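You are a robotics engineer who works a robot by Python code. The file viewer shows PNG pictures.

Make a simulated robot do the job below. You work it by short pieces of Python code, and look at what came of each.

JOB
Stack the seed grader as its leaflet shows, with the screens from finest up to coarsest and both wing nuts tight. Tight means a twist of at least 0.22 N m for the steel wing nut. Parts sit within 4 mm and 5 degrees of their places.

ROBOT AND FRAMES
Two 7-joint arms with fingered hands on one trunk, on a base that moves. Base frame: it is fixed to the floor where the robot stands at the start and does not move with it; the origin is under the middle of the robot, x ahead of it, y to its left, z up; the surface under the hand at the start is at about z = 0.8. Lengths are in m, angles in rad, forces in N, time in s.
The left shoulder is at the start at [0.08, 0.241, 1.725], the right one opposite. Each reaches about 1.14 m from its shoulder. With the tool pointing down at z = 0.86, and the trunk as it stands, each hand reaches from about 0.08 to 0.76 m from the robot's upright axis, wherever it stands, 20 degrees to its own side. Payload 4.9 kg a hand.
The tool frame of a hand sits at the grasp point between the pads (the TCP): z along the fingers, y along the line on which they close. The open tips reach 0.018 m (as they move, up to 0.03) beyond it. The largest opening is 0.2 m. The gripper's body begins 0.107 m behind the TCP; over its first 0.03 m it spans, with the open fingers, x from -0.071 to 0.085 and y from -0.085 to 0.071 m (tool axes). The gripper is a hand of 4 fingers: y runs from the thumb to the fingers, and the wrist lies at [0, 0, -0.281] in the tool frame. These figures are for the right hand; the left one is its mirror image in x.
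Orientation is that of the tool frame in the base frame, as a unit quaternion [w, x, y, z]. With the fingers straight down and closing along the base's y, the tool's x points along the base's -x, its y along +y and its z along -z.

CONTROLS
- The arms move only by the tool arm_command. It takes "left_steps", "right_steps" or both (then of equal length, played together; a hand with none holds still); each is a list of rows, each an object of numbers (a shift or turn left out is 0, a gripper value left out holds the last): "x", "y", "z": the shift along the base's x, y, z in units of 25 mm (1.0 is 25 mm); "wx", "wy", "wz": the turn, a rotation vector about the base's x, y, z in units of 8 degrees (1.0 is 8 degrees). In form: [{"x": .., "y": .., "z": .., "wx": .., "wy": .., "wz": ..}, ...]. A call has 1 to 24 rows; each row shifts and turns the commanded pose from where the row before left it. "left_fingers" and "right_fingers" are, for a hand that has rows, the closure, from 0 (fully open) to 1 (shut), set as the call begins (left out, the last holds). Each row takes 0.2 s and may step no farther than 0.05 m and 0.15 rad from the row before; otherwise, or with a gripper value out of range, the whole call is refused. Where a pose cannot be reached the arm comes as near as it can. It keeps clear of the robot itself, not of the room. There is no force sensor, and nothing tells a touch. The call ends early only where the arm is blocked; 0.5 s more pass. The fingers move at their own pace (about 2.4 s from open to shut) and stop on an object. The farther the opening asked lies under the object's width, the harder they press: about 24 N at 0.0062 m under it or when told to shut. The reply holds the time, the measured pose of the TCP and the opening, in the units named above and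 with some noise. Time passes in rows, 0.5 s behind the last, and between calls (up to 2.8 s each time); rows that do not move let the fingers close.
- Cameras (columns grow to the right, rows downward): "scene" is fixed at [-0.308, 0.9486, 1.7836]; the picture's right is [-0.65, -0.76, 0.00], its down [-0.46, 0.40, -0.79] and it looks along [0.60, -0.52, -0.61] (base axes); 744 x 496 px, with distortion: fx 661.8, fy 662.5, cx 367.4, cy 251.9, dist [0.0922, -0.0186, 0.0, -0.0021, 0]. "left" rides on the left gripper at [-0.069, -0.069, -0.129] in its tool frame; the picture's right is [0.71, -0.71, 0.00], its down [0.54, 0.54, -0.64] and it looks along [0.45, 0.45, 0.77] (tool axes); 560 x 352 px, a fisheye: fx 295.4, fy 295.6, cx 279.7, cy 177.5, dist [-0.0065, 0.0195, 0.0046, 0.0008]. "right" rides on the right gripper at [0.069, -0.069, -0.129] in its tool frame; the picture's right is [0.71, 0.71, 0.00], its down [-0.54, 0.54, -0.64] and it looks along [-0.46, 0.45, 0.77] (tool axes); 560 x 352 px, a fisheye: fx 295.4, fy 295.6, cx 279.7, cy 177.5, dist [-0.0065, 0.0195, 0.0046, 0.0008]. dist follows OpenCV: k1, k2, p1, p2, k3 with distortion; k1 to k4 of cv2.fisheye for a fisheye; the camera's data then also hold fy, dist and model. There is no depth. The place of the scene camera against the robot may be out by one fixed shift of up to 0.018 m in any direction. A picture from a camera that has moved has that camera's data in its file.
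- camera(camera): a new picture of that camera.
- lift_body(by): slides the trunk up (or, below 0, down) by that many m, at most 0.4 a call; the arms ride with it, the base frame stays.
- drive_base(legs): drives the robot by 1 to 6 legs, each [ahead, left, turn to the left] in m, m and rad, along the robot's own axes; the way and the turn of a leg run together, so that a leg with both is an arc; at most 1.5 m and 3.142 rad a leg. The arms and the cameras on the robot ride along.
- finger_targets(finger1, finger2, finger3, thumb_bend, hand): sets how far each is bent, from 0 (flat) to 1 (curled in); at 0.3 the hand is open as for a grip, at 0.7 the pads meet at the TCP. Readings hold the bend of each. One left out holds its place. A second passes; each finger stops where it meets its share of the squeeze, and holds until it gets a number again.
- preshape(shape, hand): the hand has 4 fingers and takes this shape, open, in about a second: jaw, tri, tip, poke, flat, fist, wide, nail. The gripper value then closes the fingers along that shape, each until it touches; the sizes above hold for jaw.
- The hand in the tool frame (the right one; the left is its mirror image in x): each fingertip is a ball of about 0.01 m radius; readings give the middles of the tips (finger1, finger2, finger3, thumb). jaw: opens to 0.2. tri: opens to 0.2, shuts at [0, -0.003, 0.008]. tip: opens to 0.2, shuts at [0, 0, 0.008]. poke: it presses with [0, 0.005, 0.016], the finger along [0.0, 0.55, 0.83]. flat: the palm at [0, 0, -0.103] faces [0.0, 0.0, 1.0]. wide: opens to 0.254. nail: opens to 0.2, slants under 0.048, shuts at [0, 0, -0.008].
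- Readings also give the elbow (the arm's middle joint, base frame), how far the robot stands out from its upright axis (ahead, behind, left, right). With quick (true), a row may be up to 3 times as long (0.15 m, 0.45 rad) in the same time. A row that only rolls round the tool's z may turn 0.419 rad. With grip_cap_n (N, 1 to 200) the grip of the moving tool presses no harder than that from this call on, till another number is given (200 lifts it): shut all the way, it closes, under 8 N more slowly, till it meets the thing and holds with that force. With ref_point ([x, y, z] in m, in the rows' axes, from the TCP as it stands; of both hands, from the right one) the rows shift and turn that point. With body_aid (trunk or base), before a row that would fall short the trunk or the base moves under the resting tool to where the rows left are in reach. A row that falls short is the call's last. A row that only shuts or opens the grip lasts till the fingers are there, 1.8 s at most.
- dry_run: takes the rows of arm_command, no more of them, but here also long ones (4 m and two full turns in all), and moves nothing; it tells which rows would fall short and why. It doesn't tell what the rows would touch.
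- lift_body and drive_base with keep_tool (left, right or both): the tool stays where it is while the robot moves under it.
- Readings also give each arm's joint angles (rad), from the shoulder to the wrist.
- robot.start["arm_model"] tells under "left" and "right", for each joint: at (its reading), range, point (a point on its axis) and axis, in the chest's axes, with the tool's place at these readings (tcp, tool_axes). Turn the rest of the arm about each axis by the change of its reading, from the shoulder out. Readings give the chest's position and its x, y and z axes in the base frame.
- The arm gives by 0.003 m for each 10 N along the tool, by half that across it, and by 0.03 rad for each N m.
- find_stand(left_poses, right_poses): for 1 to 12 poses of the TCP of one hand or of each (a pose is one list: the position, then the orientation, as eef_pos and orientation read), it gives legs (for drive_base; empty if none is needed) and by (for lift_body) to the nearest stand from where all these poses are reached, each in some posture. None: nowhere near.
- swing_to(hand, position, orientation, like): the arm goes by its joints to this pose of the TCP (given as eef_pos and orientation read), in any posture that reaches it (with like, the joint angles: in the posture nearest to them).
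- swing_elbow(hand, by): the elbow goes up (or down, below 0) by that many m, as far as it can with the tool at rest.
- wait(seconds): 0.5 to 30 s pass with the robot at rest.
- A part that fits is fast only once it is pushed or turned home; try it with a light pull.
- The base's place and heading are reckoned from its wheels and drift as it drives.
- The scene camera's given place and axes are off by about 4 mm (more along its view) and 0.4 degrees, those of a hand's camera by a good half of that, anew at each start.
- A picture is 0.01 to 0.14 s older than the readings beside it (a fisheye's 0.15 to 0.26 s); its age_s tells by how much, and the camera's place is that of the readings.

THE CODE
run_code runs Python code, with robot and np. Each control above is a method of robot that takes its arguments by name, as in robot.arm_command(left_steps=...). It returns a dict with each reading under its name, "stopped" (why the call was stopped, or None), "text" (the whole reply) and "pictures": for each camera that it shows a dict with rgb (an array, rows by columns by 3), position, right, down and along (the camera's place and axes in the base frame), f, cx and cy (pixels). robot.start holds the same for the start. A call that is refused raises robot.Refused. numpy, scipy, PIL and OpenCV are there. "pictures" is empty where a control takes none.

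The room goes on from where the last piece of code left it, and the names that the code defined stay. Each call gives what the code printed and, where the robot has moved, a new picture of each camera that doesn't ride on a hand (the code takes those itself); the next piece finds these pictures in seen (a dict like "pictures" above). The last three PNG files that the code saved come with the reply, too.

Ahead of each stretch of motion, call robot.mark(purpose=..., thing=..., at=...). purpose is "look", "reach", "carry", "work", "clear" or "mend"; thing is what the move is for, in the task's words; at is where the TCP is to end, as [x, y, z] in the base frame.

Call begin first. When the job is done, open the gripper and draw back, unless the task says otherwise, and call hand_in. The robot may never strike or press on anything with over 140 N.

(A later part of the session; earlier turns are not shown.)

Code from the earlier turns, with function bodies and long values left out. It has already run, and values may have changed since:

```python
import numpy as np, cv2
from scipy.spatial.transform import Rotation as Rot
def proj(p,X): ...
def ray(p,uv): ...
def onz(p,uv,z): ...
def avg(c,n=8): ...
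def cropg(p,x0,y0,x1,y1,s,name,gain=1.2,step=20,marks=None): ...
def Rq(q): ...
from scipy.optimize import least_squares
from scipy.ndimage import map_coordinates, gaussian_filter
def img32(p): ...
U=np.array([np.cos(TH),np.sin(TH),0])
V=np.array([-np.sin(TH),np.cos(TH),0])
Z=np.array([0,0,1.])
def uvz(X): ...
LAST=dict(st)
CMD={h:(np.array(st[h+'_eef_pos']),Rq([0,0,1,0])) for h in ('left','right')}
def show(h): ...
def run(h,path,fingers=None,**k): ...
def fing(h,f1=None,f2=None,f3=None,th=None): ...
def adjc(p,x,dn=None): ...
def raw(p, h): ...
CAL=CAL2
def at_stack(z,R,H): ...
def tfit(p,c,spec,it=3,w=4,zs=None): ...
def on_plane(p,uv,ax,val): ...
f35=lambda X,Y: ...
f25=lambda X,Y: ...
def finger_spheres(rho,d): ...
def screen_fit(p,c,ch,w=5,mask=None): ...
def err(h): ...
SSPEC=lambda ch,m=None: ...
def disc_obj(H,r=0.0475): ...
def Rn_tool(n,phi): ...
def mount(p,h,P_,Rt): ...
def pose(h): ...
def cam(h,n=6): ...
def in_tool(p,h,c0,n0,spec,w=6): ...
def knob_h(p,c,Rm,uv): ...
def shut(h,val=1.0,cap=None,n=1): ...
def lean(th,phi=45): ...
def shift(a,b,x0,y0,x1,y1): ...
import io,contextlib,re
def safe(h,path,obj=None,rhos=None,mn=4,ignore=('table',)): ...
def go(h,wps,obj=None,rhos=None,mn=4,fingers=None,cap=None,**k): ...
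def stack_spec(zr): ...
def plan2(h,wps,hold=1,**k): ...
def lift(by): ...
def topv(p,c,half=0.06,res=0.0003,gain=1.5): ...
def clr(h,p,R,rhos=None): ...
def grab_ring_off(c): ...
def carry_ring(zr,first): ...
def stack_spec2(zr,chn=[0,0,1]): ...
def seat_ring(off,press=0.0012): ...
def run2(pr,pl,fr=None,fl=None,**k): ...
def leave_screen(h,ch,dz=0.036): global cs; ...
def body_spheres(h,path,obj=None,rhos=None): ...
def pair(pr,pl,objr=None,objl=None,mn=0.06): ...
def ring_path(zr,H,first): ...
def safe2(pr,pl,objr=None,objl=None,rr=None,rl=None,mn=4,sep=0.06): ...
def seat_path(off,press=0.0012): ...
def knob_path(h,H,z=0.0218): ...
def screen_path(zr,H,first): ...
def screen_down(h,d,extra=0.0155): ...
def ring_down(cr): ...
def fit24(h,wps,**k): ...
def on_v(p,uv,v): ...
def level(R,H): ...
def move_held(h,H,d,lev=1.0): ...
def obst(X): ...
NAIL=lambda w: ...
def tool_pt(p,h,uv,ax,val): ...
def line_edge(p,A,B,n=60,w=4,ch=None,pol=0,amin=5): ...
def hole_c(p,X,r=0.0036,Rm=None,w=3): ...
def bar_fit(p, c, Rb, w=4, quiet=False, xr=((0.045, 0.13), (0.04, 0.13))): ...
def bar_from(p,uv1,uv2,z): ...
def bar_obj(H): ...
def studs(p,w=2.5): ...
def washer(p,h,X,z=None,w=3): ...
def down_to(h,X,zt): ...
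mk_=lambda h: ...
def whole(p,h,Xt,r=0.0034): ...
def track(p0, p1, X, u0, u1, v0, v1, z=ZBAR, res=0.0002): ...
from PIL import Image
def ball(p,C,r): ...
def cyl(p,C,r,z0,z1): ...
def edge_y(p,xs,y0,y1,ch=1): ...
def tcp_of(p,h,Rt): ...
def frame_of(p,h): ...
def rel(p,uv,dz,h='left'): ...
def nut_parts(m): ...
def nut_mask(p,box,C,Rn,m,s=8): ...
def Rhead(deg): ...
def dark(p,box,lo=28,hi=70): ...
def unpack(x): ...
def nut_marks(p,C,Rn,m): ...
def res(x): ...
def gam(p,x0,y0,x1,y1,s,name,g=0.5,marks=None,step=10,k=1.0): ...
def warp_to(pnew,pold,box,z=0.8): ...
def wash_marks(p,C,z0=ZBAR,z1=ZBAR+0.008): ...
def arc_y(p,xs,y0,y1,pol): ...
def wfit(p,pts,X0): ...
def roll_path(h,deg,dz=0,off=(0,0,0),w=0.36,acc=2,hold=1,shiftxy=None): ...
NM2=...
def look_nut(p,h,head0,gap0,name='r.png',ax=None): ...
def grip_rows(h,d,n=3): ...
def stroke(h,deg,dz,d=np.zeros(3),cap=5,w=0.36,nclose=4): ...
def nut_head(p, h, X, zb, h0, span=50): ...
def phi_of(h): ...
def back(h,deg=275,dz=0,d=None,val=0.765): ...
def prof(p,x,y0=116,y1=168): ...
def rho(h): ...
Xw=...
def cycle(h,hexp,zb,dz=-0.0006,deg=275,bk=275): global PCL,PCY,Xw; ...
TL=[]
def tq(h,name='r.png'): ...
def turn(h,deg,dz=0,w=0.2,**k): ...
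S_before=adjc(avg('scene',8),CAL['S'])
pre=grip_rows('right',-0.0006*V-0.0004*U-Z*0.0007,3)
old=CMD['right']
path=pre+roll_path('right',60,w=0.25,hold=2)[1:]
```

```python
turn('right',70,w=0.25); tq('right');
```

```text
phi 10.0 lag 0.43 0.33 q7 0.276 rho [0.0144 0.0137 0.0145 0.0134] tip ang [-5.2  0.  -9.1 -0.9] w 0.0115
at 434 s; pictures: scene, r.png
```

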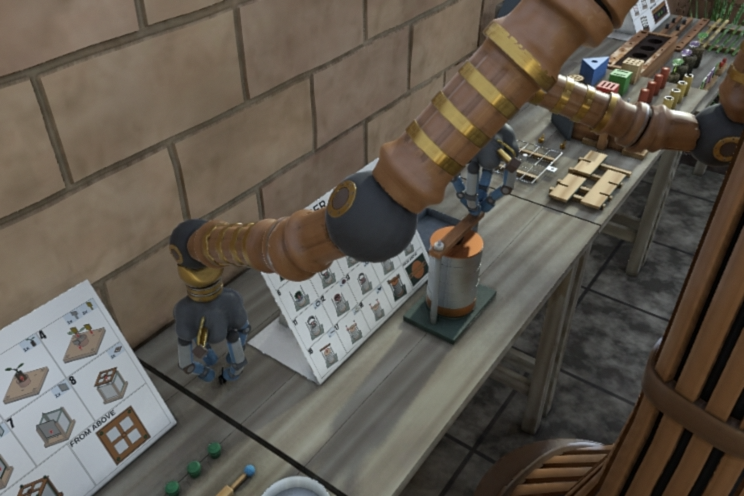

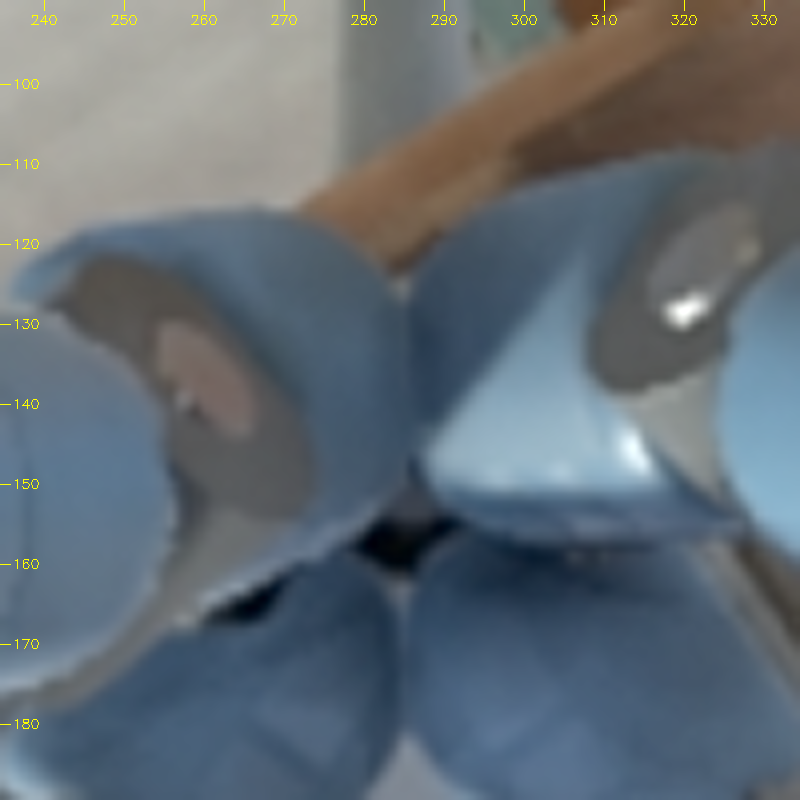

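```python
turn('right',15,w=0.1,grip_cap_n=20); tq('right');
cropg(TL[-1][2],0,0,560,352,2,'full.png',gain=1.1,step=0)
```

```text
phi -5.0 lag 0.68 0.65 q7 0.529 rho [0.0157 0.0137 0.0155 0.0126] tip ang [-9.2  0.  -8.9  0. ] w 0.0121
at 436 s; pictures: scene, r.png, full.png
```

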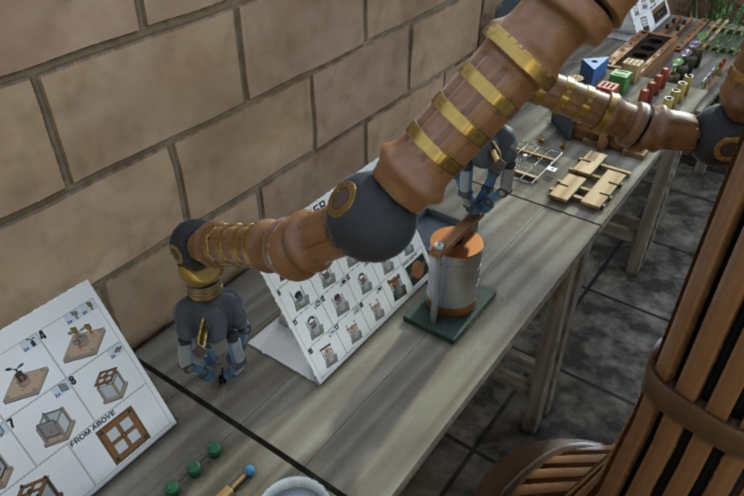

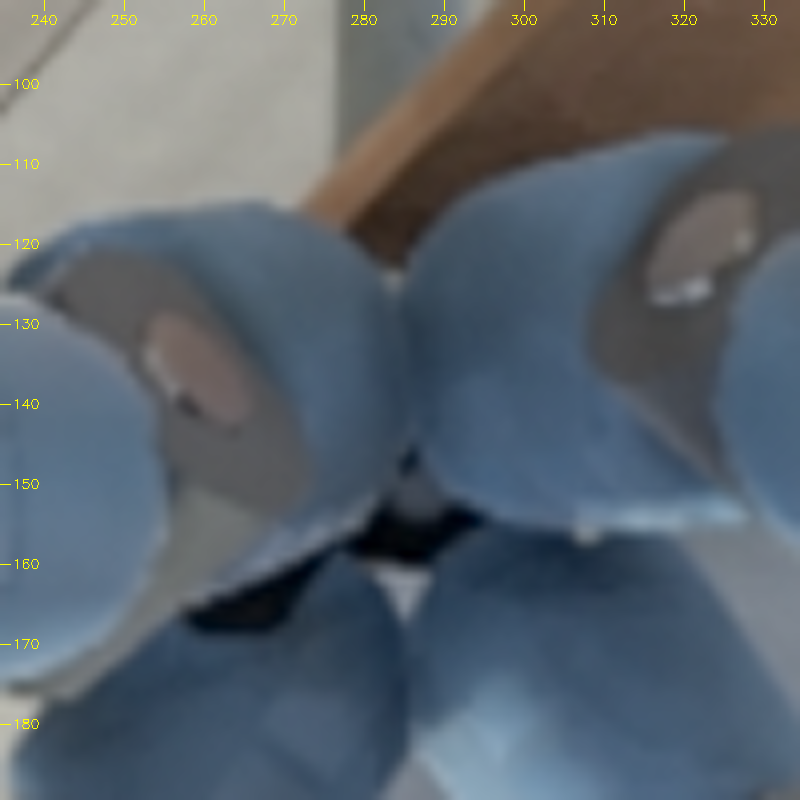

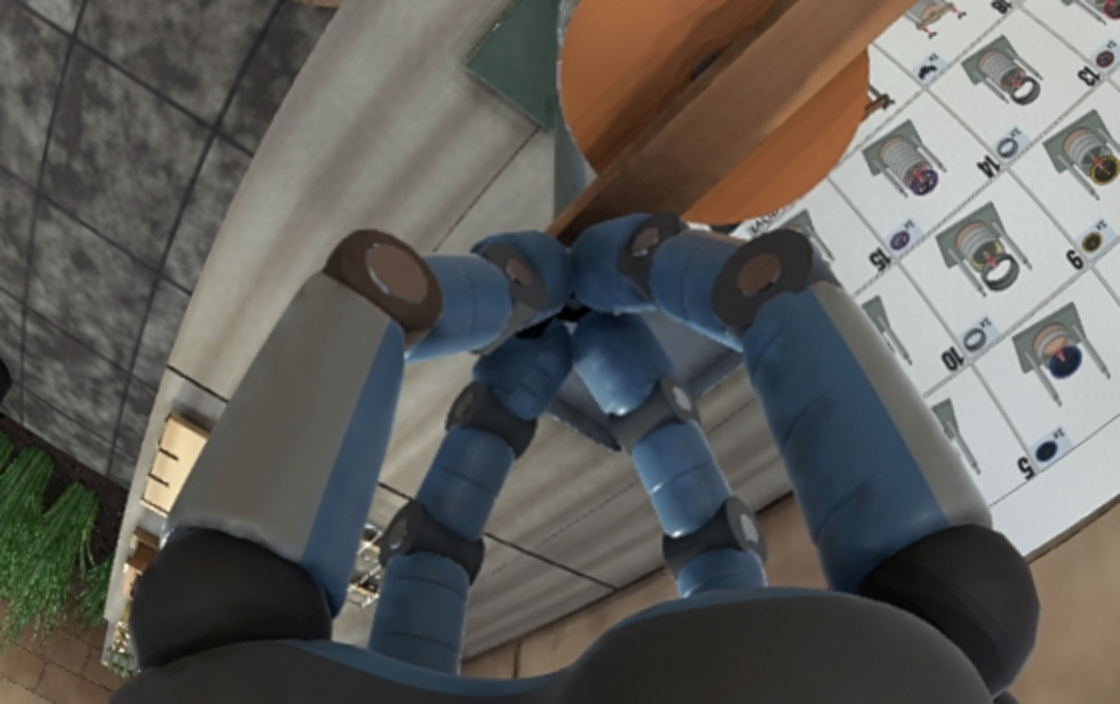

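```python
def hit(p,uv):
    d=uvz(ray(p,uv)); o=uvz(p['position']); T=np.full(len(d),np.inf); K=np.zeros(len(d),int)
    def add(t,ok,k):
        m=ok&(t>0)&(t<T); T[m]=t[m]; K[m]=k
    with np.errstate(all='ignore'):
        t=(0-o[2])/d[:,2]; X=o+t[:,None]*d; add(t,(t<3),1)
        t=(0.8-o[2])/d[:,2]; X=o+t[:,None]*d; add(t,(X[:,0]>0.267)&(X[:,0]<0.88),2)
        t=(0.88-o[0])/d[:,0]; X=o+t[:,None]*d; add(t,(X[:,2]>0.8)&(t<3),3)
        n=np.array([0.266,0,-0.147]); t=((np.array([0.518,0,0.8])-o)@n)/(d@n); X=o+t[:,None]*d; add(t,(X[:,1]>-0.061)&(X[:,1]<0.359)&(X[:,2]>0.8)&(X[:,2]<1.066),4)
    return p['position']+T[:,None]*ray(p,uv),K
def hand_mask(h):
    m=np.zeros((352,560),np.uint8)
    poly=np.array([(55,352),(65,275),(85,245),(155,125),(180,105),(330,98),(395,108),(425,135),(505,250),(530,290),(525,352)]); cv2.fillPoly(m,[poly],1)
    hole=np.array([(212,190),(225,186),(178,300),(172,296)]); return m==0
def relrot(pa,pb,h,verbose=True):
    ys,xs=np.mgrid[0:352,0:560]; uv=np.c_[xs.ravel(),ys.ravel()].astype(float); X,K=hit(pa,uv); okk=np.isfinite(X).all(1); X[~okk]=pa['position']+ray(pa,uv[~okk])*5
    ub=proj(pb,X).astype(np.float32).reshape(352,560,2)
    def hp(p): g=img32(p).mean(2); g=np.log(g+8); return np.clip(128+260*(gaussian_filter(g,0.8)-gaussian_filter(g,5)),0,255).astype(np.uint8)
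    A=hp(pa); B=cv2.remap(hp(pb),ub[...,0],ub[...,1],cv2.INTER_CUBIC); M=hand_mask(h)
    Mb=cv2.remap(M.astype(np.uint8),ub[...,0],ub[...,1],cv2.INTER_NEAREST)
    m=cv2.erode((M&(Mb>0)&okk.reshape(352,560)).astype(np.uint8),np.ones((15,15)),borderValue=0)
    f=cv2.goodFeaturesToTrack(A,400,0.01,6,mask=m); g,s_,e=cv2.calcOpticalFlowPyrLK(A,B,f,None,winSize=(15,15),maxLevel=1)
    f=f[s_[:,0]>0,0].astype(float); g=g[s_[:,0]>0,0].astype(float); k=np.linalg.norm(f-g,axis=1)<6; f,g=f[k],g[k]
    Xf,Kf=hit(pa,f); Xg,_=hit(pa,g); k=np.isfinite(Xf).all(1)&np.isfinite(Xg).all(1); Xf,Xg,Kf=Xf[k],Xg[k],Kf[k]; obs=proj(pb,Xg)
    Pb,Rb_=frame_of(pb,h); Pa,Ra=frame_of(pa,h)
    def moved(x):
        D=Rot.from_rotvec(x[:3]).as_matrix(); q=dict(pb); q['position']=Pb+x[3:]+D@(pb['position']-Pb)
        for k_ in ('right','down','along'): q[k_]=D@pb[k_]
        return q
    so=least_squares(lambda x:np.r_[(proj(moved(x),Xf)-obs).ravel(),x[3:]/0.004],np.zeros(6),loss='cauchy',f_scale=0.25,x_scale=0.001)
    Rn=Rot.from_rotvec(so.x[:3]).as_matrix()@Rb_; rv=np.degrees(Rot.from_matrix(Rn@Ra.T).as_rotvec())
    if verbose: print('rot',uvz(rv).round(3),'shift mm',(1000*uvz(Pb+so.x[3:]-Pa)).round(2),'n',np.bincount(Kf,minlength=5)[1:],'res',np.median(np.abs(so.fun)).round(2))
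    return rv[2]
for a,b in zip(TL[:-1],TL[1:]):
    r_=relrot(a[2],b[2],'right'); print('cmd',round(b[1]-a[1],2),'extra lag',round(r_-(b[1]-a[1]),3))
```

```text
rot [ -0.197   0.258 -71.529] shift mm [0.98 0.79 1.  ] n [ 0 16  0  0] res 0.45
cmd -70.0 extra lag -1.529
rot [  0.231  -0.026 -14.796] shift mm [-0.05 -0.6   0.1 ] n [126  41   0  84] res 0.06
cmd -15.0 extra lag 0.204
at 436 s; pictures: none, as the robot has not moved
```

```python
def step(h,deg,**k):
    turn(h,deg,w=0.1,**k); tq(h); a,b=TL[-2:]; r_=relrot(a[2],b[2],h); dl=r_-((b[1]-a[1]+180)%360-180); print('extra lag %.3f deg = %.2f Nm'%(dl,np.radians(dl)/0.03))
    S2=adjc(avg('scene',6),CAL['S']); print('plate shift px',shift(S_before,S2,400,305,425,330),shift(S_before,S2,440,325,470,346),shift(S_before,S2,478,280,500,305))
step('right',15)
```

```text
phi -20.0 lag 0.76 0.74 q7 0.792 rho [0.0159 0.0137 0.0148 0.0126] tip ang [-10.5   0.  -17.7   0. ] w 0.0122
rot [ -0.462  -0.05  -14.877] shift mm [-0.07  0.28  0.03] n [196  12   0  68] res 0.03
extra lag 0.123 deg = 0.07 Nm
plate shift px (np.float64(0.0), np.float64(0.0), 1.0) (np.float64(0.0), np.float64(0.0), 1.0) (np.float64(0.0), np.float64(0.0), 1.0)
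at 437 s; pictures: scene, r.png
```

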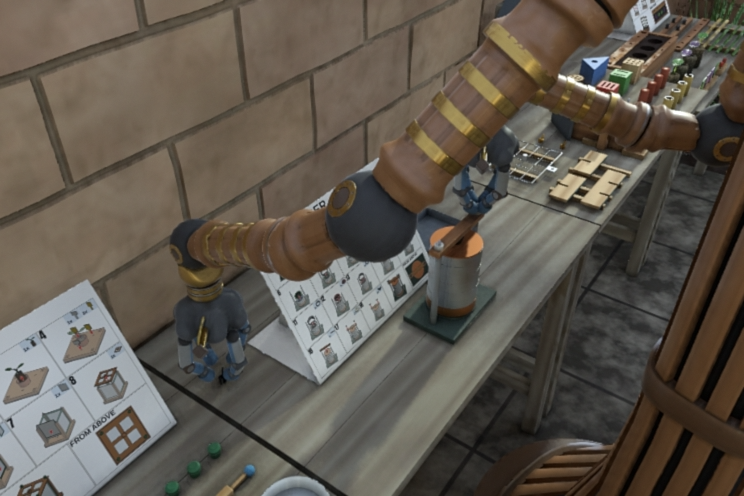

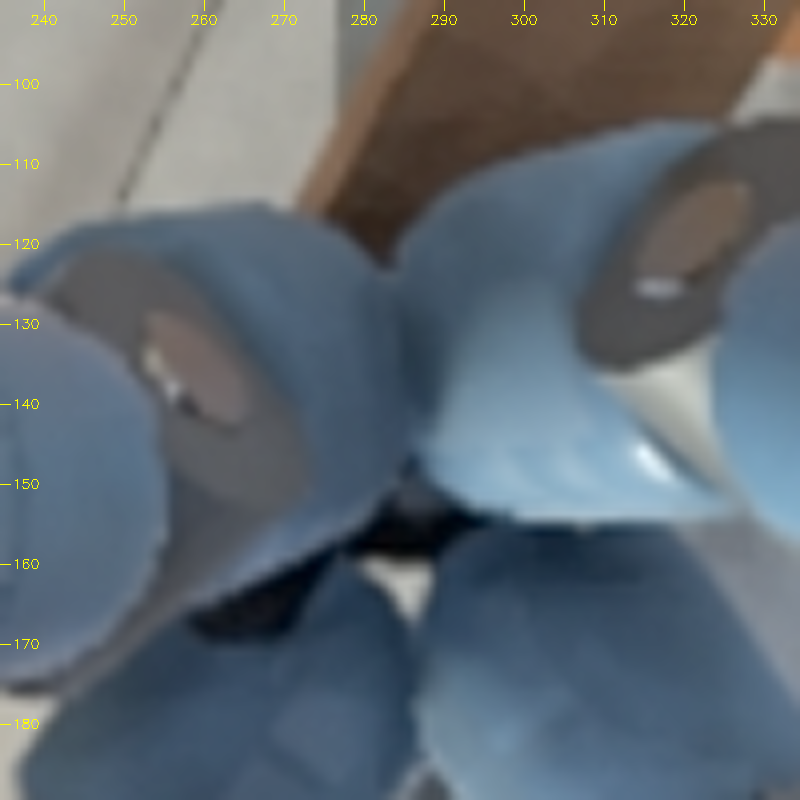

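```python
step('right',15)
```

```text
phi -35.0 lag 0.82 0.84 q7 1.051 rho [0.0156 0.0137 0.0166 0.0126] tip ang [-20.6   0.  -18.7   0. ] w 0.0122
rot [  0.023  -0.095 -14.893] shift mm [ 0.01  0.01 -0.21] n [229   5   0  99] res 0.04
extra lag 0.107 deg = 0.06 Nm
plate shift px (np.float64(0.0), np.float64(0.0), 1.0) (np.float64(0.0), np.float64(0.0), 1.0) (np.float64(0.0), np.float64(0.0), 1.0)
at 438 s; pictures: scene, r.png
```

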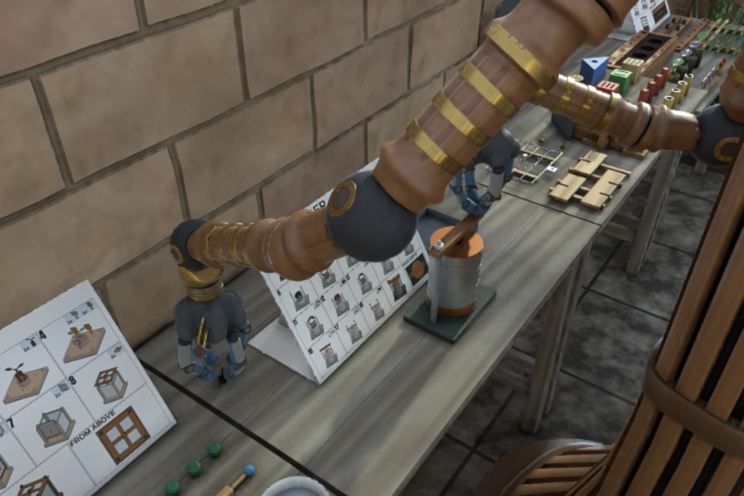

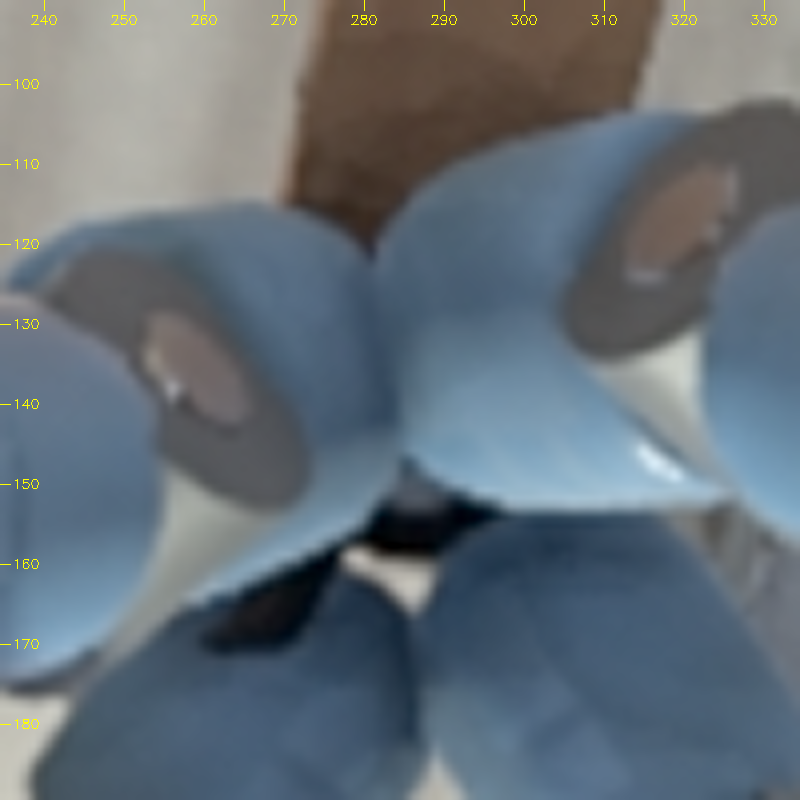

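```python
robot.mark(purpose='clear',thing='right wing nut',at=CMD['right'][0].tolist())
shut('right',0.765,n=2)
PRel=tq('right'); r_=relrot(TL[-2][2],PRel,'right'); print('spring %.3f deg = %.2f Nm'%(r_,np.radians(-r_)/0.03))
Xw,pts=look_nut(PRel,'right',0,0); hd=nut_head(PRel,'right',Xw,1.019,phi_of('right')+135+25); print('wings',hd,'lag',hd-(phi_of('right')+135))
gam(PRel,240,105,325,185,10,'r1.png',g=0.7,k=1.2,step=5,marks=[(nut_marks(PRel,np.r_[Xw[:2],1.019],Rhead(hd),NM2),(0,255,0))])
```

```text
right t 439.9 uvz [ 0.4287 -0.0577  1.0382] err mm [ 3.9 -3.4  0.5] rot err deg [-0.26  0.03  0.57] w 0.0478
  bend [0.61, 0.61, 0.61, 0.6] tips [[0.0333, 0.0008, 0.0081], [-0.0003, 0.033, 0.0079], [-0.0326, -0.0001, 0.0087], [0.0, -0.0325, 0.0081]]
  q [-0.346, 0.005, -0.342, 1.913, -0.002, -1.916, 1.052] elbow [0.1141, -0.2142, 1.2168] chest z 1.6647
phi -35.0 lag 0.57 0.53 q7 1.052 rho [0.0333 0.033  0.0326 0.0325] tip ang [1.4 0.5 0.2 0. ] w 0.0478
rot [-0.121 -0.13  -0.228] shift mm [ 1.64 -1.2  -0.34] n [229  23   2 116] res 0.03
spring -0.228 deg = 0.13 Nm
washer [ 0.4276 -0.0553  1.0103] in tool [ 0.002  -0.0021  0.0273] 33 0.17
wings 105.99999999999999 lag 6.0
at 440 s; pictures: scene, r.png, r1.png
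```

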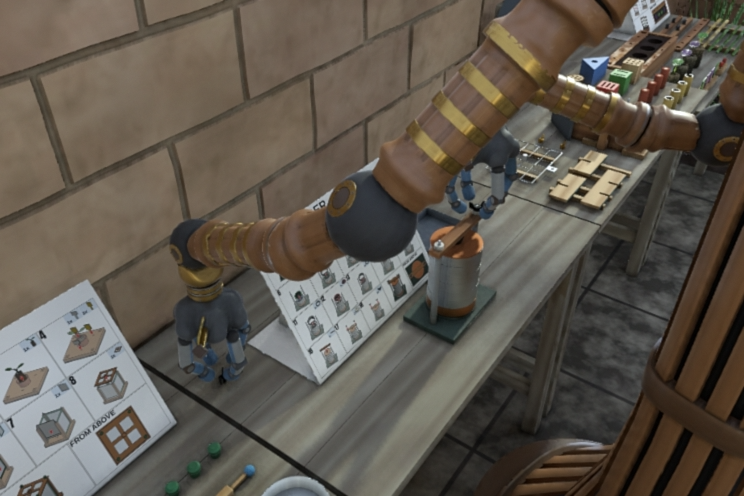

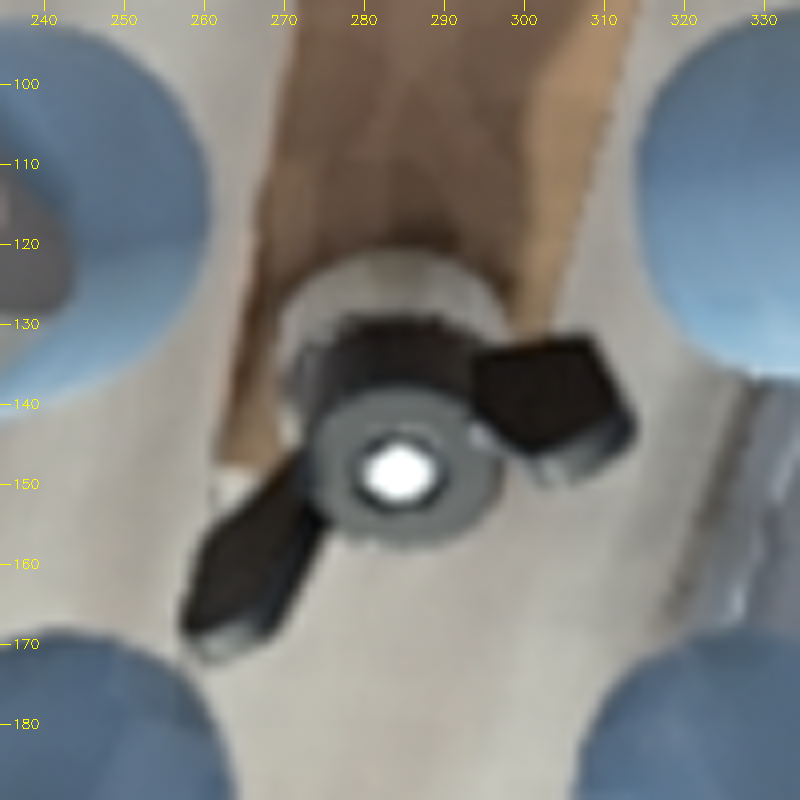

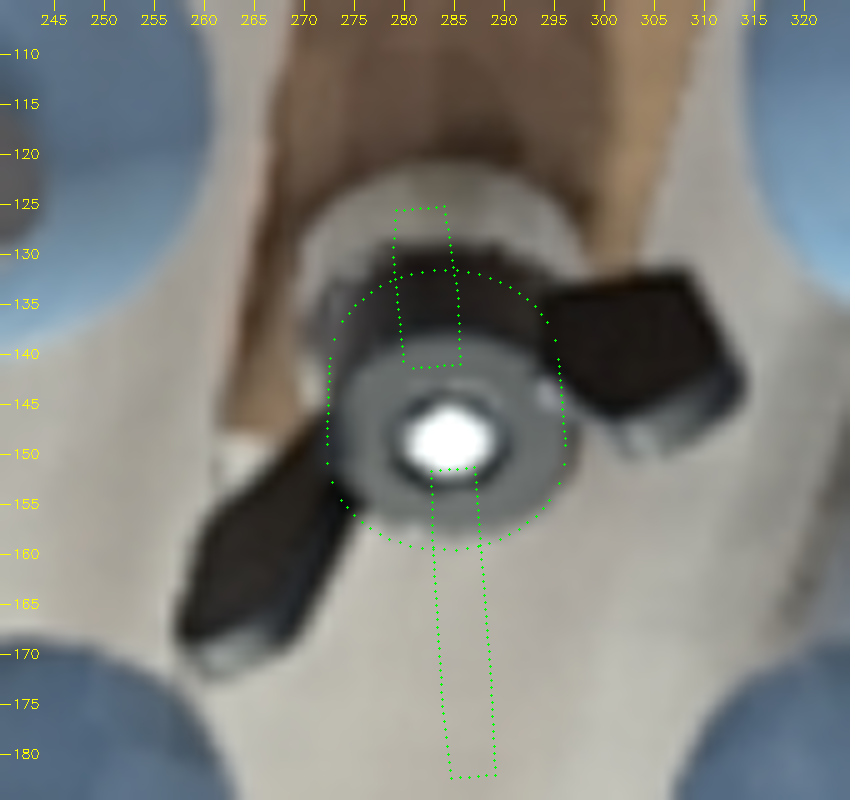

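```python
def wing_angle(p,h,X,zb,h0,span=60):
    # silhouette darkness of whole wings
    g=gaussian_filter(np.log(img32(p).max(2)+10),0.6); hs=np.arange(h0-span,h0+span,0.5); sc=[]
    loc=np.array([[s*r,0,z_] for s in (1,-1) for r,z_ in ((0.010,0.007),(0.010,0.011),(0.012,0.008),(0.012,0.012),(0.012,0.0145),(0.014,0.010),(0.014,0.013),(0.014,0.0155),(0.0158,0.011),(0.016,0.0145))])
    for a in hs:
        uv=proj(p,np.r_[X[:2],zb]+loc@Rhead(a).T); sc.append(map_coordinates(g,[uv[:,1],uv[:,0]],order=1).mean())
    return hs[gaussian_filter(np.array(sc),4).argmin()]
Xa=onz(PRel,[284.7,148.5],1.0283)
a,b=onz(PRel,[263,169.7],1.0368),onz(PRel,[307.5,146.3],1.0368); dd=uvz(a-b); HR=np.degrees(np.arctan2(dd[1],dd[0])); print(HR,wing_angle(PRel,'right',Xa,1.0188,40),uvz(Xa),phi_of('right'))
lagw=(HR-(phi_of('right')+45)+90)%180-90; print('wing lag',lagw)
path=roll_path('right',-lagw,w=0.2,dz=0.001,shiftxy=-0.0012*U+0.0014*V,hold=2)
robot.mark(purpose='reach',thing='right wing nut',at=path[-1][0].tolist())
run('right',path)
P0=tq('right','r0.png')
```

```text
-136.01026538410997 45.0 [ 0.42768227 -0.05404891  1.0283    ] -35.000000000000014
wing lag 33.98973461589003
right t 441.2 uvz [ 0.4254 -0.0543  1.0377] err mm [ 1.8 -1.4 -1. ] rot err deg [-0.32  0.04  0.36] w 0.0478
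  bend [0.61, 0.61, 0.61, 0.6] tips [[0.0329, 0.0, 0.0079], [-0.0003, 0.033, 0.0079], [-0.0326, -0.0001, 0.0087], [0.0, -0.0325, 0.0081]]
  q [-0.344, 0.009, -0.351, 1.913, -0.002, -1.922, 0.473] elbow [0.1146, -0.2149, 1.2173] chest z 1.6647
phi -1.0 lag 0.36 0.26 q7 0.473 rho [0.0329 0.033  0.0326 0.0325] tip ang [0.  0.5 0.2 0. ] w 0.0478
at 441 s; pictures: scene, r0.png
```

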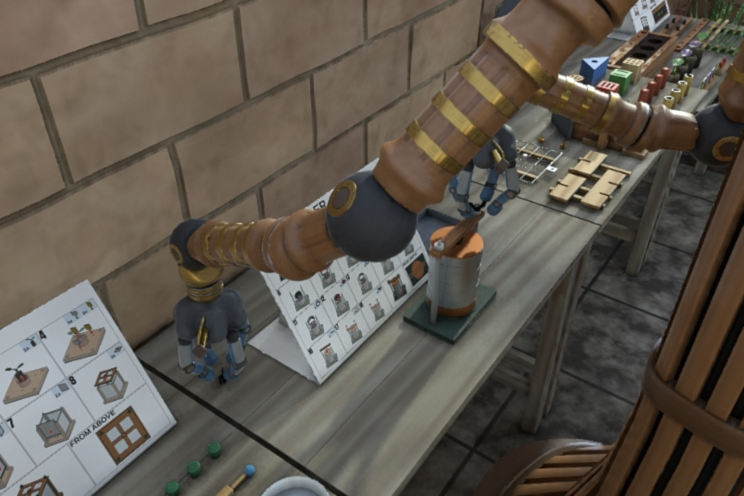

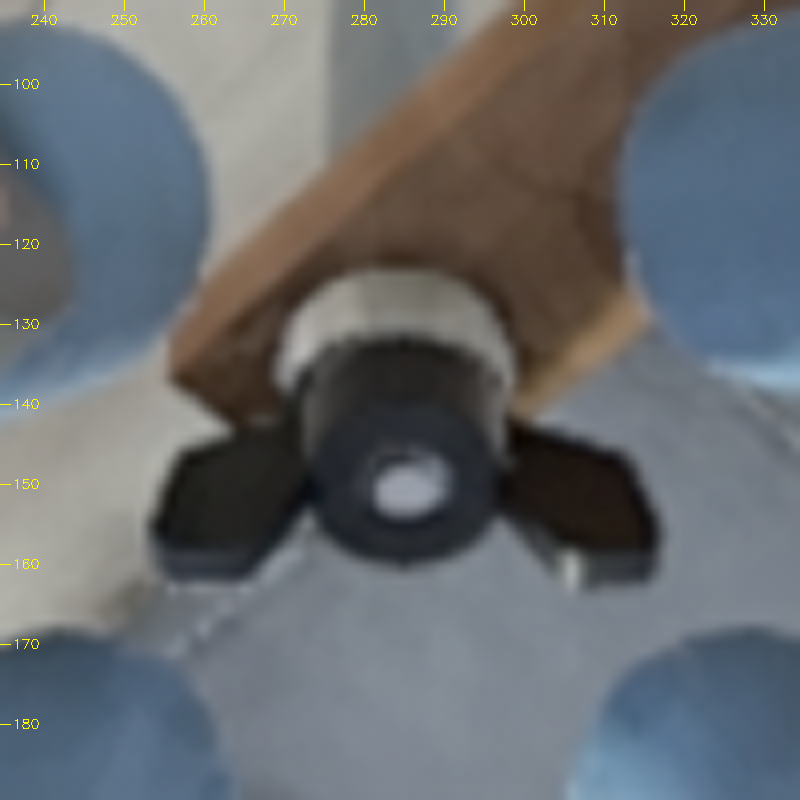

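```python
p0=CMD['right']; path=[p0,p0]+roll_path('right',28,w=0.13,hold=2)
robot.mark(purpose='work',thing='right wing nut',at=p0[0].tolist())
run('right',path,fingers=0.94,grip_cap_n=200)
tq('right'); a,b=TL[-2:]; r_=relrot(a[2],b[2],'right'); print('extra lag',r_-(b[1]-a[1]))
```

```text
right t 444.7 uvz [ 0.4264 -0.0547  1.0405] err mm [ 2.8 -1.8  1.8] rot err deg [0.42 0.18 0.82] w 0.0151
  bend [0.71, 0.71, 0.71, 0.67] tips [[0.0107, -0.004, 0.0048], [0.0028, 0.0104, 0.0045], [-0.0108, 0.0044, 0.0043], [-0.0009, -0.0122, 0.0056]]
  q [-0.346, 0.007, -0.342, 1.918, 0.009, -1.923, 0.948] elbow [0.1168, -0.2122, 1.2175] chest z 1.6647
phi -29.0 lag 0.82 0.81 q7 0.948 rho [0.0114 0.0108 0.0117 0.0122] tip ang [-20.5 -15.1 -22.2  -4.2] w 0.0151
rot [  0.496   0.067 -27.449] shift mm [-0.96  0.31  2.27] n [110   8   0  32] res 0.05
extra lag 0.5508596109052455
at 445 s; pictures: scene, r.png
```

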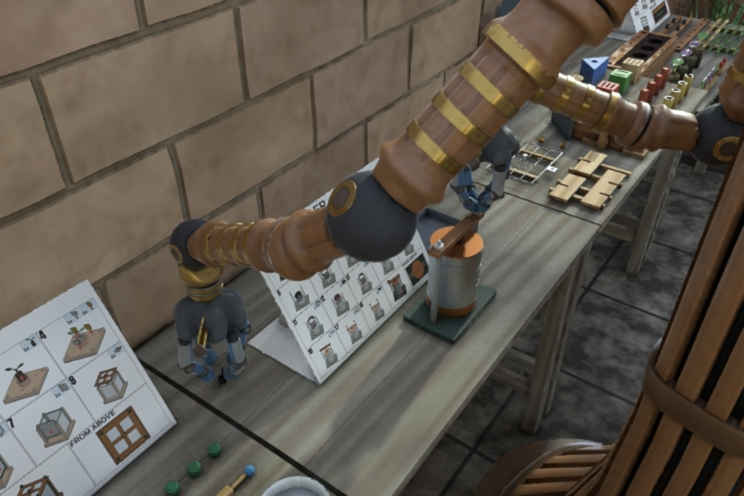

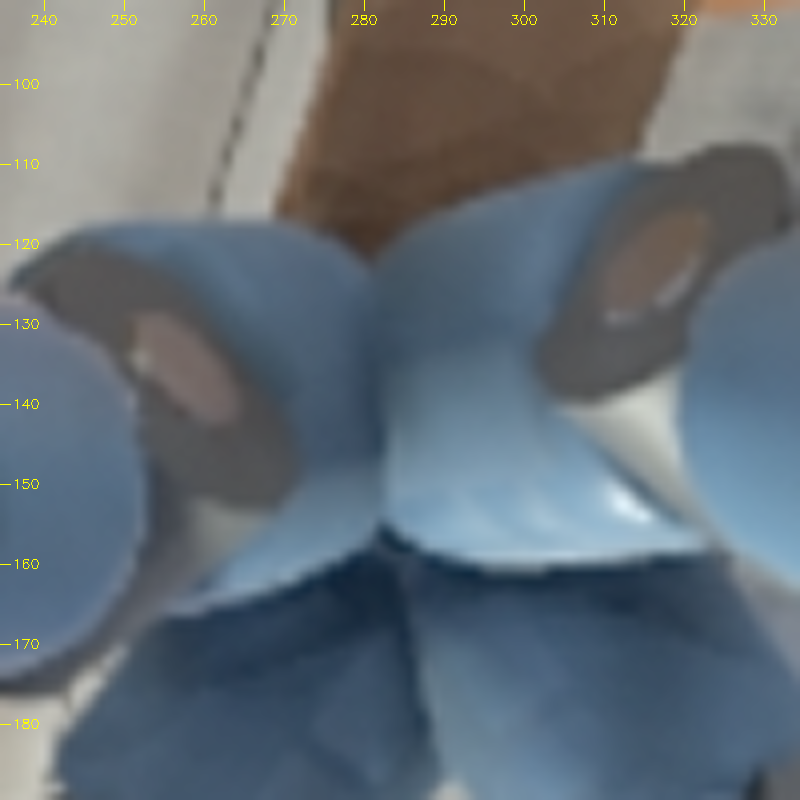

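```python
fing('right',0.674,0.60,0.674,0.60); show('right')
tq('right'); a,b=TL[-2:]; r_=relrot(a[2],b[2],'right'); print('extra lag',r_-(b[1]-a[1])); relrot(P0,b[2],'right')
```

```text
bend [0.67, 0.61, 0.67, 0.6] tips [[0.0203, -0.0043, 0.0048], [0.0009, 0.0329, 0.0075], [-0.0211, 0.0036, 0.0044], [0.0004, -0.0351, 0.0077]] w 0.0227 fingers
right t 446.0 uvz [ 0.4252 -0.0562  1.0389] err mm [ 1.6 -3.3  0.2] rot err deg [-0.03  0.36  0.66] w 0.0227
  bend [0.67, 0.61, 0.67, 0.6] tips [[0.0203, -0.0043, 0.0048], [0.0009, 0.0329, 0.0075], [-0.0211, 0.0036, 0.0044], [0.0004, -0.0351, 0.0077]]
  q [-0.346, 0.005, -0.342, 1.916, 0.005, -1.922, 0.953] elbow [0.1142, -0.2114, 1.2165] chest z 1.6647
phi -29.0 lag 0.66 0.55 q7 0.953 rho [0.0208 0.0329 0.0214 0.0351] tip ang [-12.   -1.6  -9.7   0.7] w 0.0227
rot [-0.238  0.072 -0.329] shift mm [-0.97 -0.71 -1.89] n [216  21   3 137] res 0.03
extra lag -0.3286313317931282
rot [  0.246   0.217 -27.738] shift mm [ 0.13 -0.32 -1.17] n [70  7  0 32] res 0.11
at 446 s; pictures: scene, r.png
```

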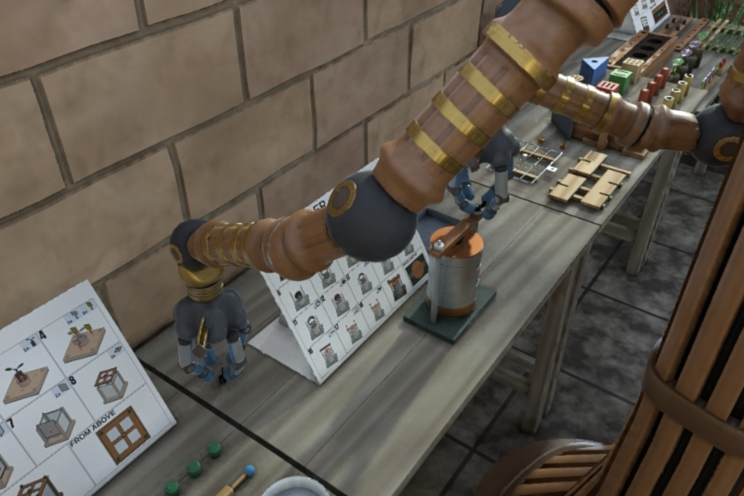

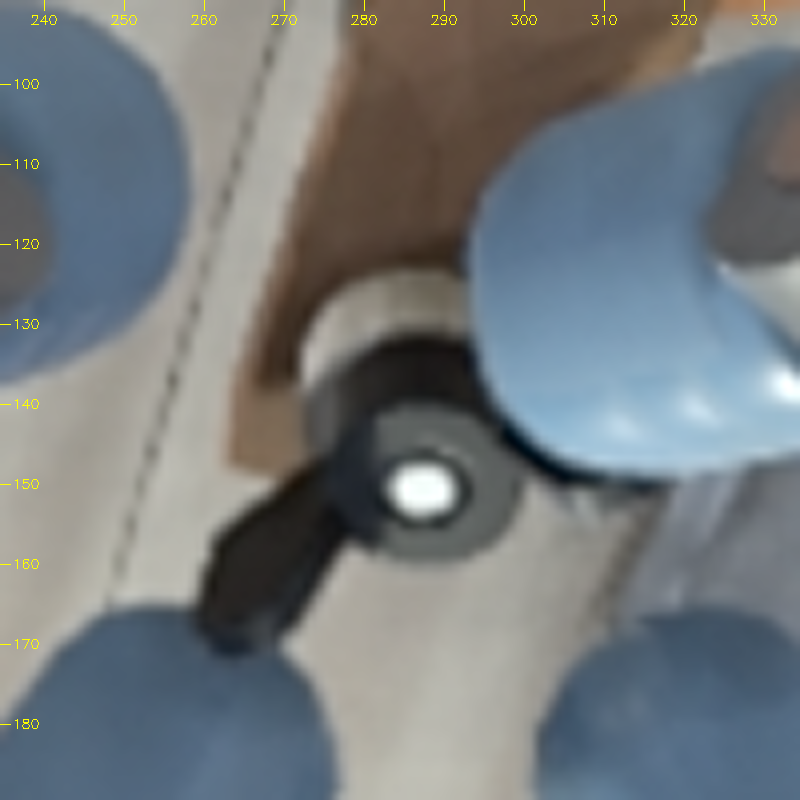

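```python
def q7lag(pa,pb,h):
    with contextlib.redirect_stdout(io.StringIO()) as b: r_=relrot(pa,pb,h)
    s=b.getvalue(); nums=[float(x) for x in re.findall(r'-?\d+\.?\d*(?:e-?\d+)?',s)]; rv=np.radians(nums[:3]); sh=np.array(nums[3:6])/1000
    rem=sh-np.cross([rv[0],rv[1],0],[0,0,-0.281]); S_=uvz(np.array([0.08,-0.241 if h=='right' else 0.241,0])); r0=(uvz(CMD[h][0])-S_)[:2]
    yaw=np.degrees((r0[0]*rem[1]-r0[1]*rem[0])/(r0@r0)); print(s.strip(),'shoulder yaw %.2f'%yaw); return r_,yaw
fing('right',0.692,None,0.692,None)
tq('right'); a,b=TL[-2:]; q7lag(a[2],b[2],'right')
```

```text
bend [0.66, 0.6, 0.68, 0.6] tips [[0.0172, -0.0033, 0.0112], [-0.0007, 0.0342, 0.0081], [-0.015, 0.0042, 0.0092], [0.0004, -0.0351, 0.0077]] w 0.0209 fingers
phi -29.0 lag 0.91 1.00 q7 0.946 rho [0.0175 0.0342 0.0156 0.0351] tip ang [-10.9   1.2 -15.6   0.7] w 0.0209
rot [ 0.088 -0.105  0.336] shift mm [0.49 0.31 2.69] n [223  26   5 130] res 0.04 shoulder yaw -0.01
at 447 s; pictures: scene, r.png
```

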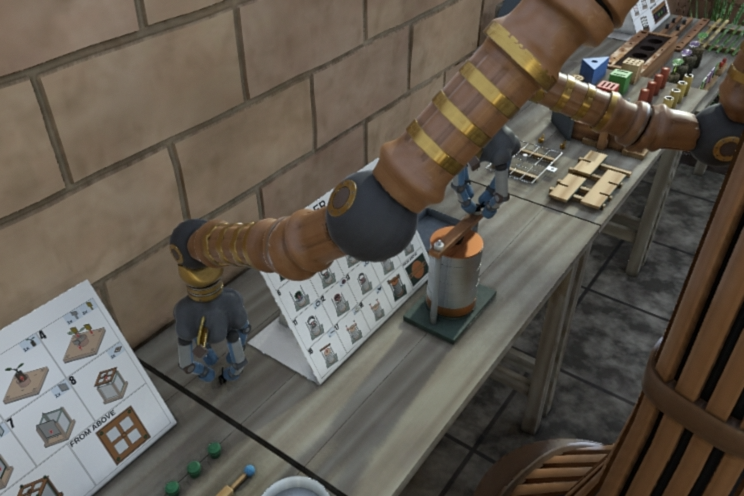

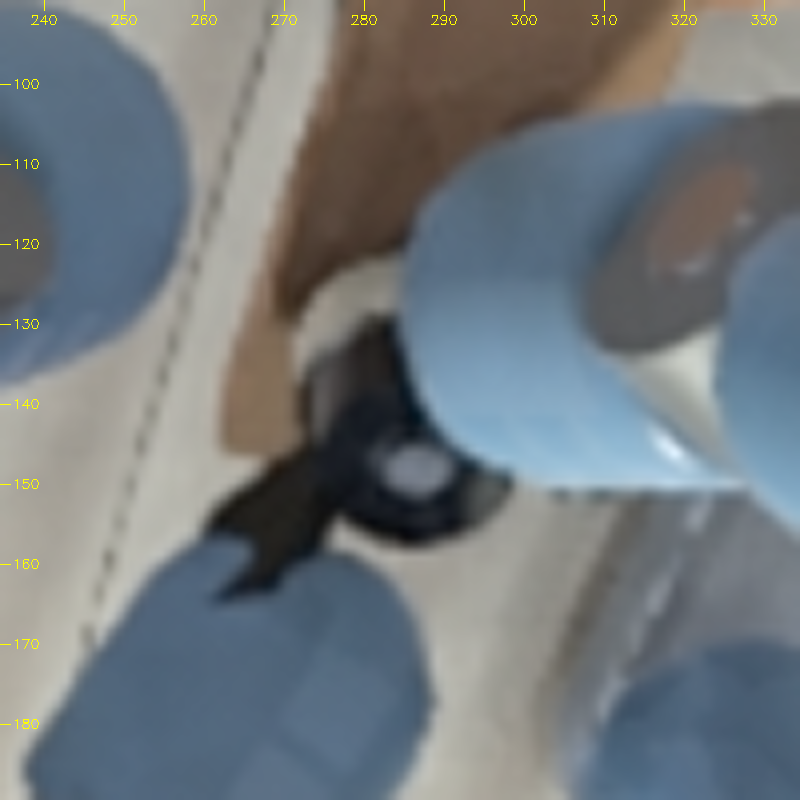

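```python
def step(h,deg,**k):
    turn(h,deg,w=0.1,**k); tq(h); print(LAST[h+'_fingertips']); a,b=TL[-2:]; r_,yaw=q7lag(a[2],b[2],h); dl=r_-((b[1]-a[1]+180)%360-180); print('extra lag %.3f deg (%.3f at the wrist) = %.2f Nm'%(dl,dl-yaw,np.radians(dl-yaw)/0.03))
    S2=adjc(avg('scene',6),CAL['S']); print('plate shift px',shift(S_before,S2,400,305,425,330),shift(S_before,S2,478,280,500,305))
step('right',12)
```

```text
phi -41.0 lag 1.11 1.08 q7 1.152 rho [0.0179 0.0342 0.0162 0.0351] tip ang [-15.9   1.2 -18.    0.7] w 0.019
[[0.0172, -0.0049, 0.0105], [-0.0007, 0.0342, 0.0081], [-0.0154, 0.005, 0.01], [0.0004, -0.0351, 0.0077]]
rot [  0.127  -0.052 -11.796] shift mm [ 0.72 -0.12 -0.25] n [175  20   1 101] res 0.07 shoulder yaw -0.11
extra lag 0.204 deg (0.316 at the wrist) = 0.18 Nm
plate shift px (np.float64(0.0), np.float64(0.0), 1.0) (np.float64(0.0), np.float64(0.0), 1.0)
at 448 s; pictures: scene, r.png
```

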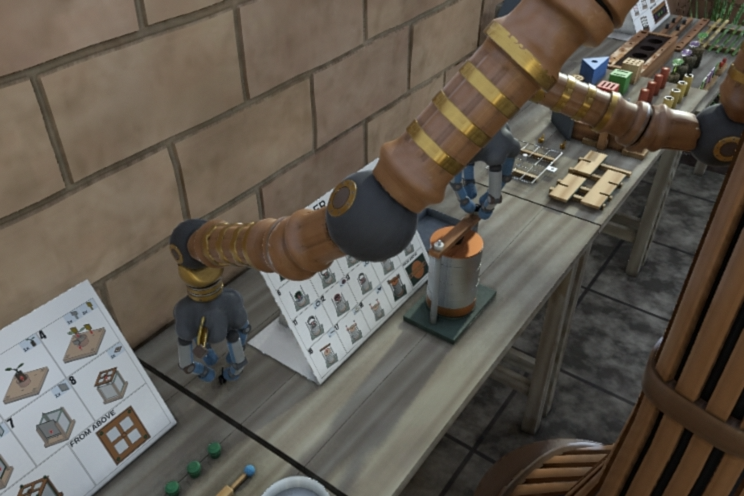

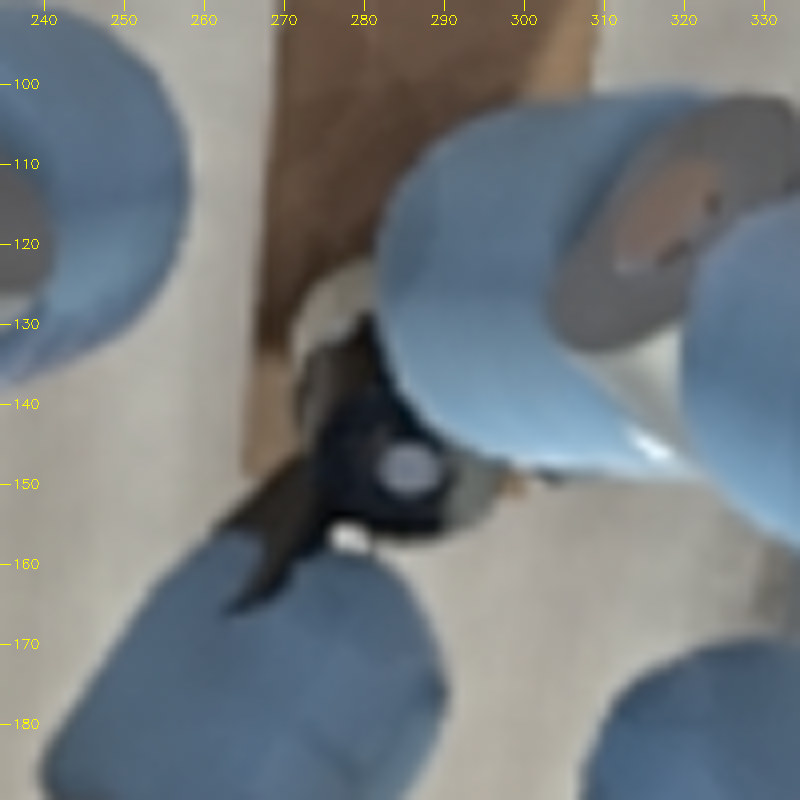

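```python
step('right',12)
Image.open('r.png').save('r0.png')
robot.mark(purpose='clear',thing='right wing nut',at=CMD['right'][0].tolist())
shut('right',0.765,n=2)
PRel2=tq('right'); r_,yaw=q7lag(TL[-2][2],PRel2,'right'); print('spring %.3f deg, at the wrist %.3f = %.2f Nm'%(r_,r_-yaw,np.radians(yaw-r_)/0.03))
Xw,pts=look_nut(PRel2,'right',0,0); print('wings',wing_angle(PRel2,'right',Xw,1.0188,30),'before',44)
```

```text
phi -53.0 lag 1.31 1.24 q7 1.360 rho [0.017  0.0342 0.0162 0.0351] tip ang [-21.    1.2 -26.7   0.7] w 0.018
[[0.0159, -0.0061, 0.0106], [-0.0007, 0.0342, 0.0081], [-0.0145, 0.0073, 0.0087], [0.0004, -0.0351, 0.0077]]
rot [ -0.329  -0.259 -11.693] shift mm [ 0.29  0.39 -0.74] n [131  41   2  75] res 0.1 shoulder yaw 0.28
extra lag 0.307 deg (0.022 at the wrist) = 0.01 Nm
plate shift px (np.float64(0.0), np.float64(0.0), 1.0) (np.float64(0.0), np.float64(0.0), 1.0)
right t 451.4 uvz [ 0.4262 -0.0544  1.0375] err mm [ 2.6 -1.5 -1.2] rot err deg [-0.2  -0.16  0.64] w 0.0482
  bend [0.6, 0.61, 0.6, 0.6] tips [[0.0337, -0.0005, 0.0083], [-0.0004, 0.0334, 0.0076], [-0.0347, -0.0001, 0.008], [-0.0011, -0.0342, 0.0079]]
  q [-0.351, 0.002, -0.342, 1.918, -0.003, -1.915, 1.372] elbow [0.1087, -0.2149, 1.2189] chest z 1.6641
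phi -53.0 lag 0.64 0.63 q7 1.372 rho [0.0337 0.0334 0.0347 0.0342] tip ang [-0.9  0.7  0.2 -1.8] w 0.0482
rot [-0.03   0.122 -0.651] shift mm [-0.54 -0.03 -3.09] n [167  47   6  76] res 0.1 shoulder yaw 0.01
spring -0.651 deg, at the wrist -0.662 = 0.38 Nm
washer [ 0.4288 -0.055   1.0103] in tool [0.0015 0.001  0.0276] 32 0.1
wings 34.5 before 44
at 451 s; pictures: scene, r0.png, r.png
```

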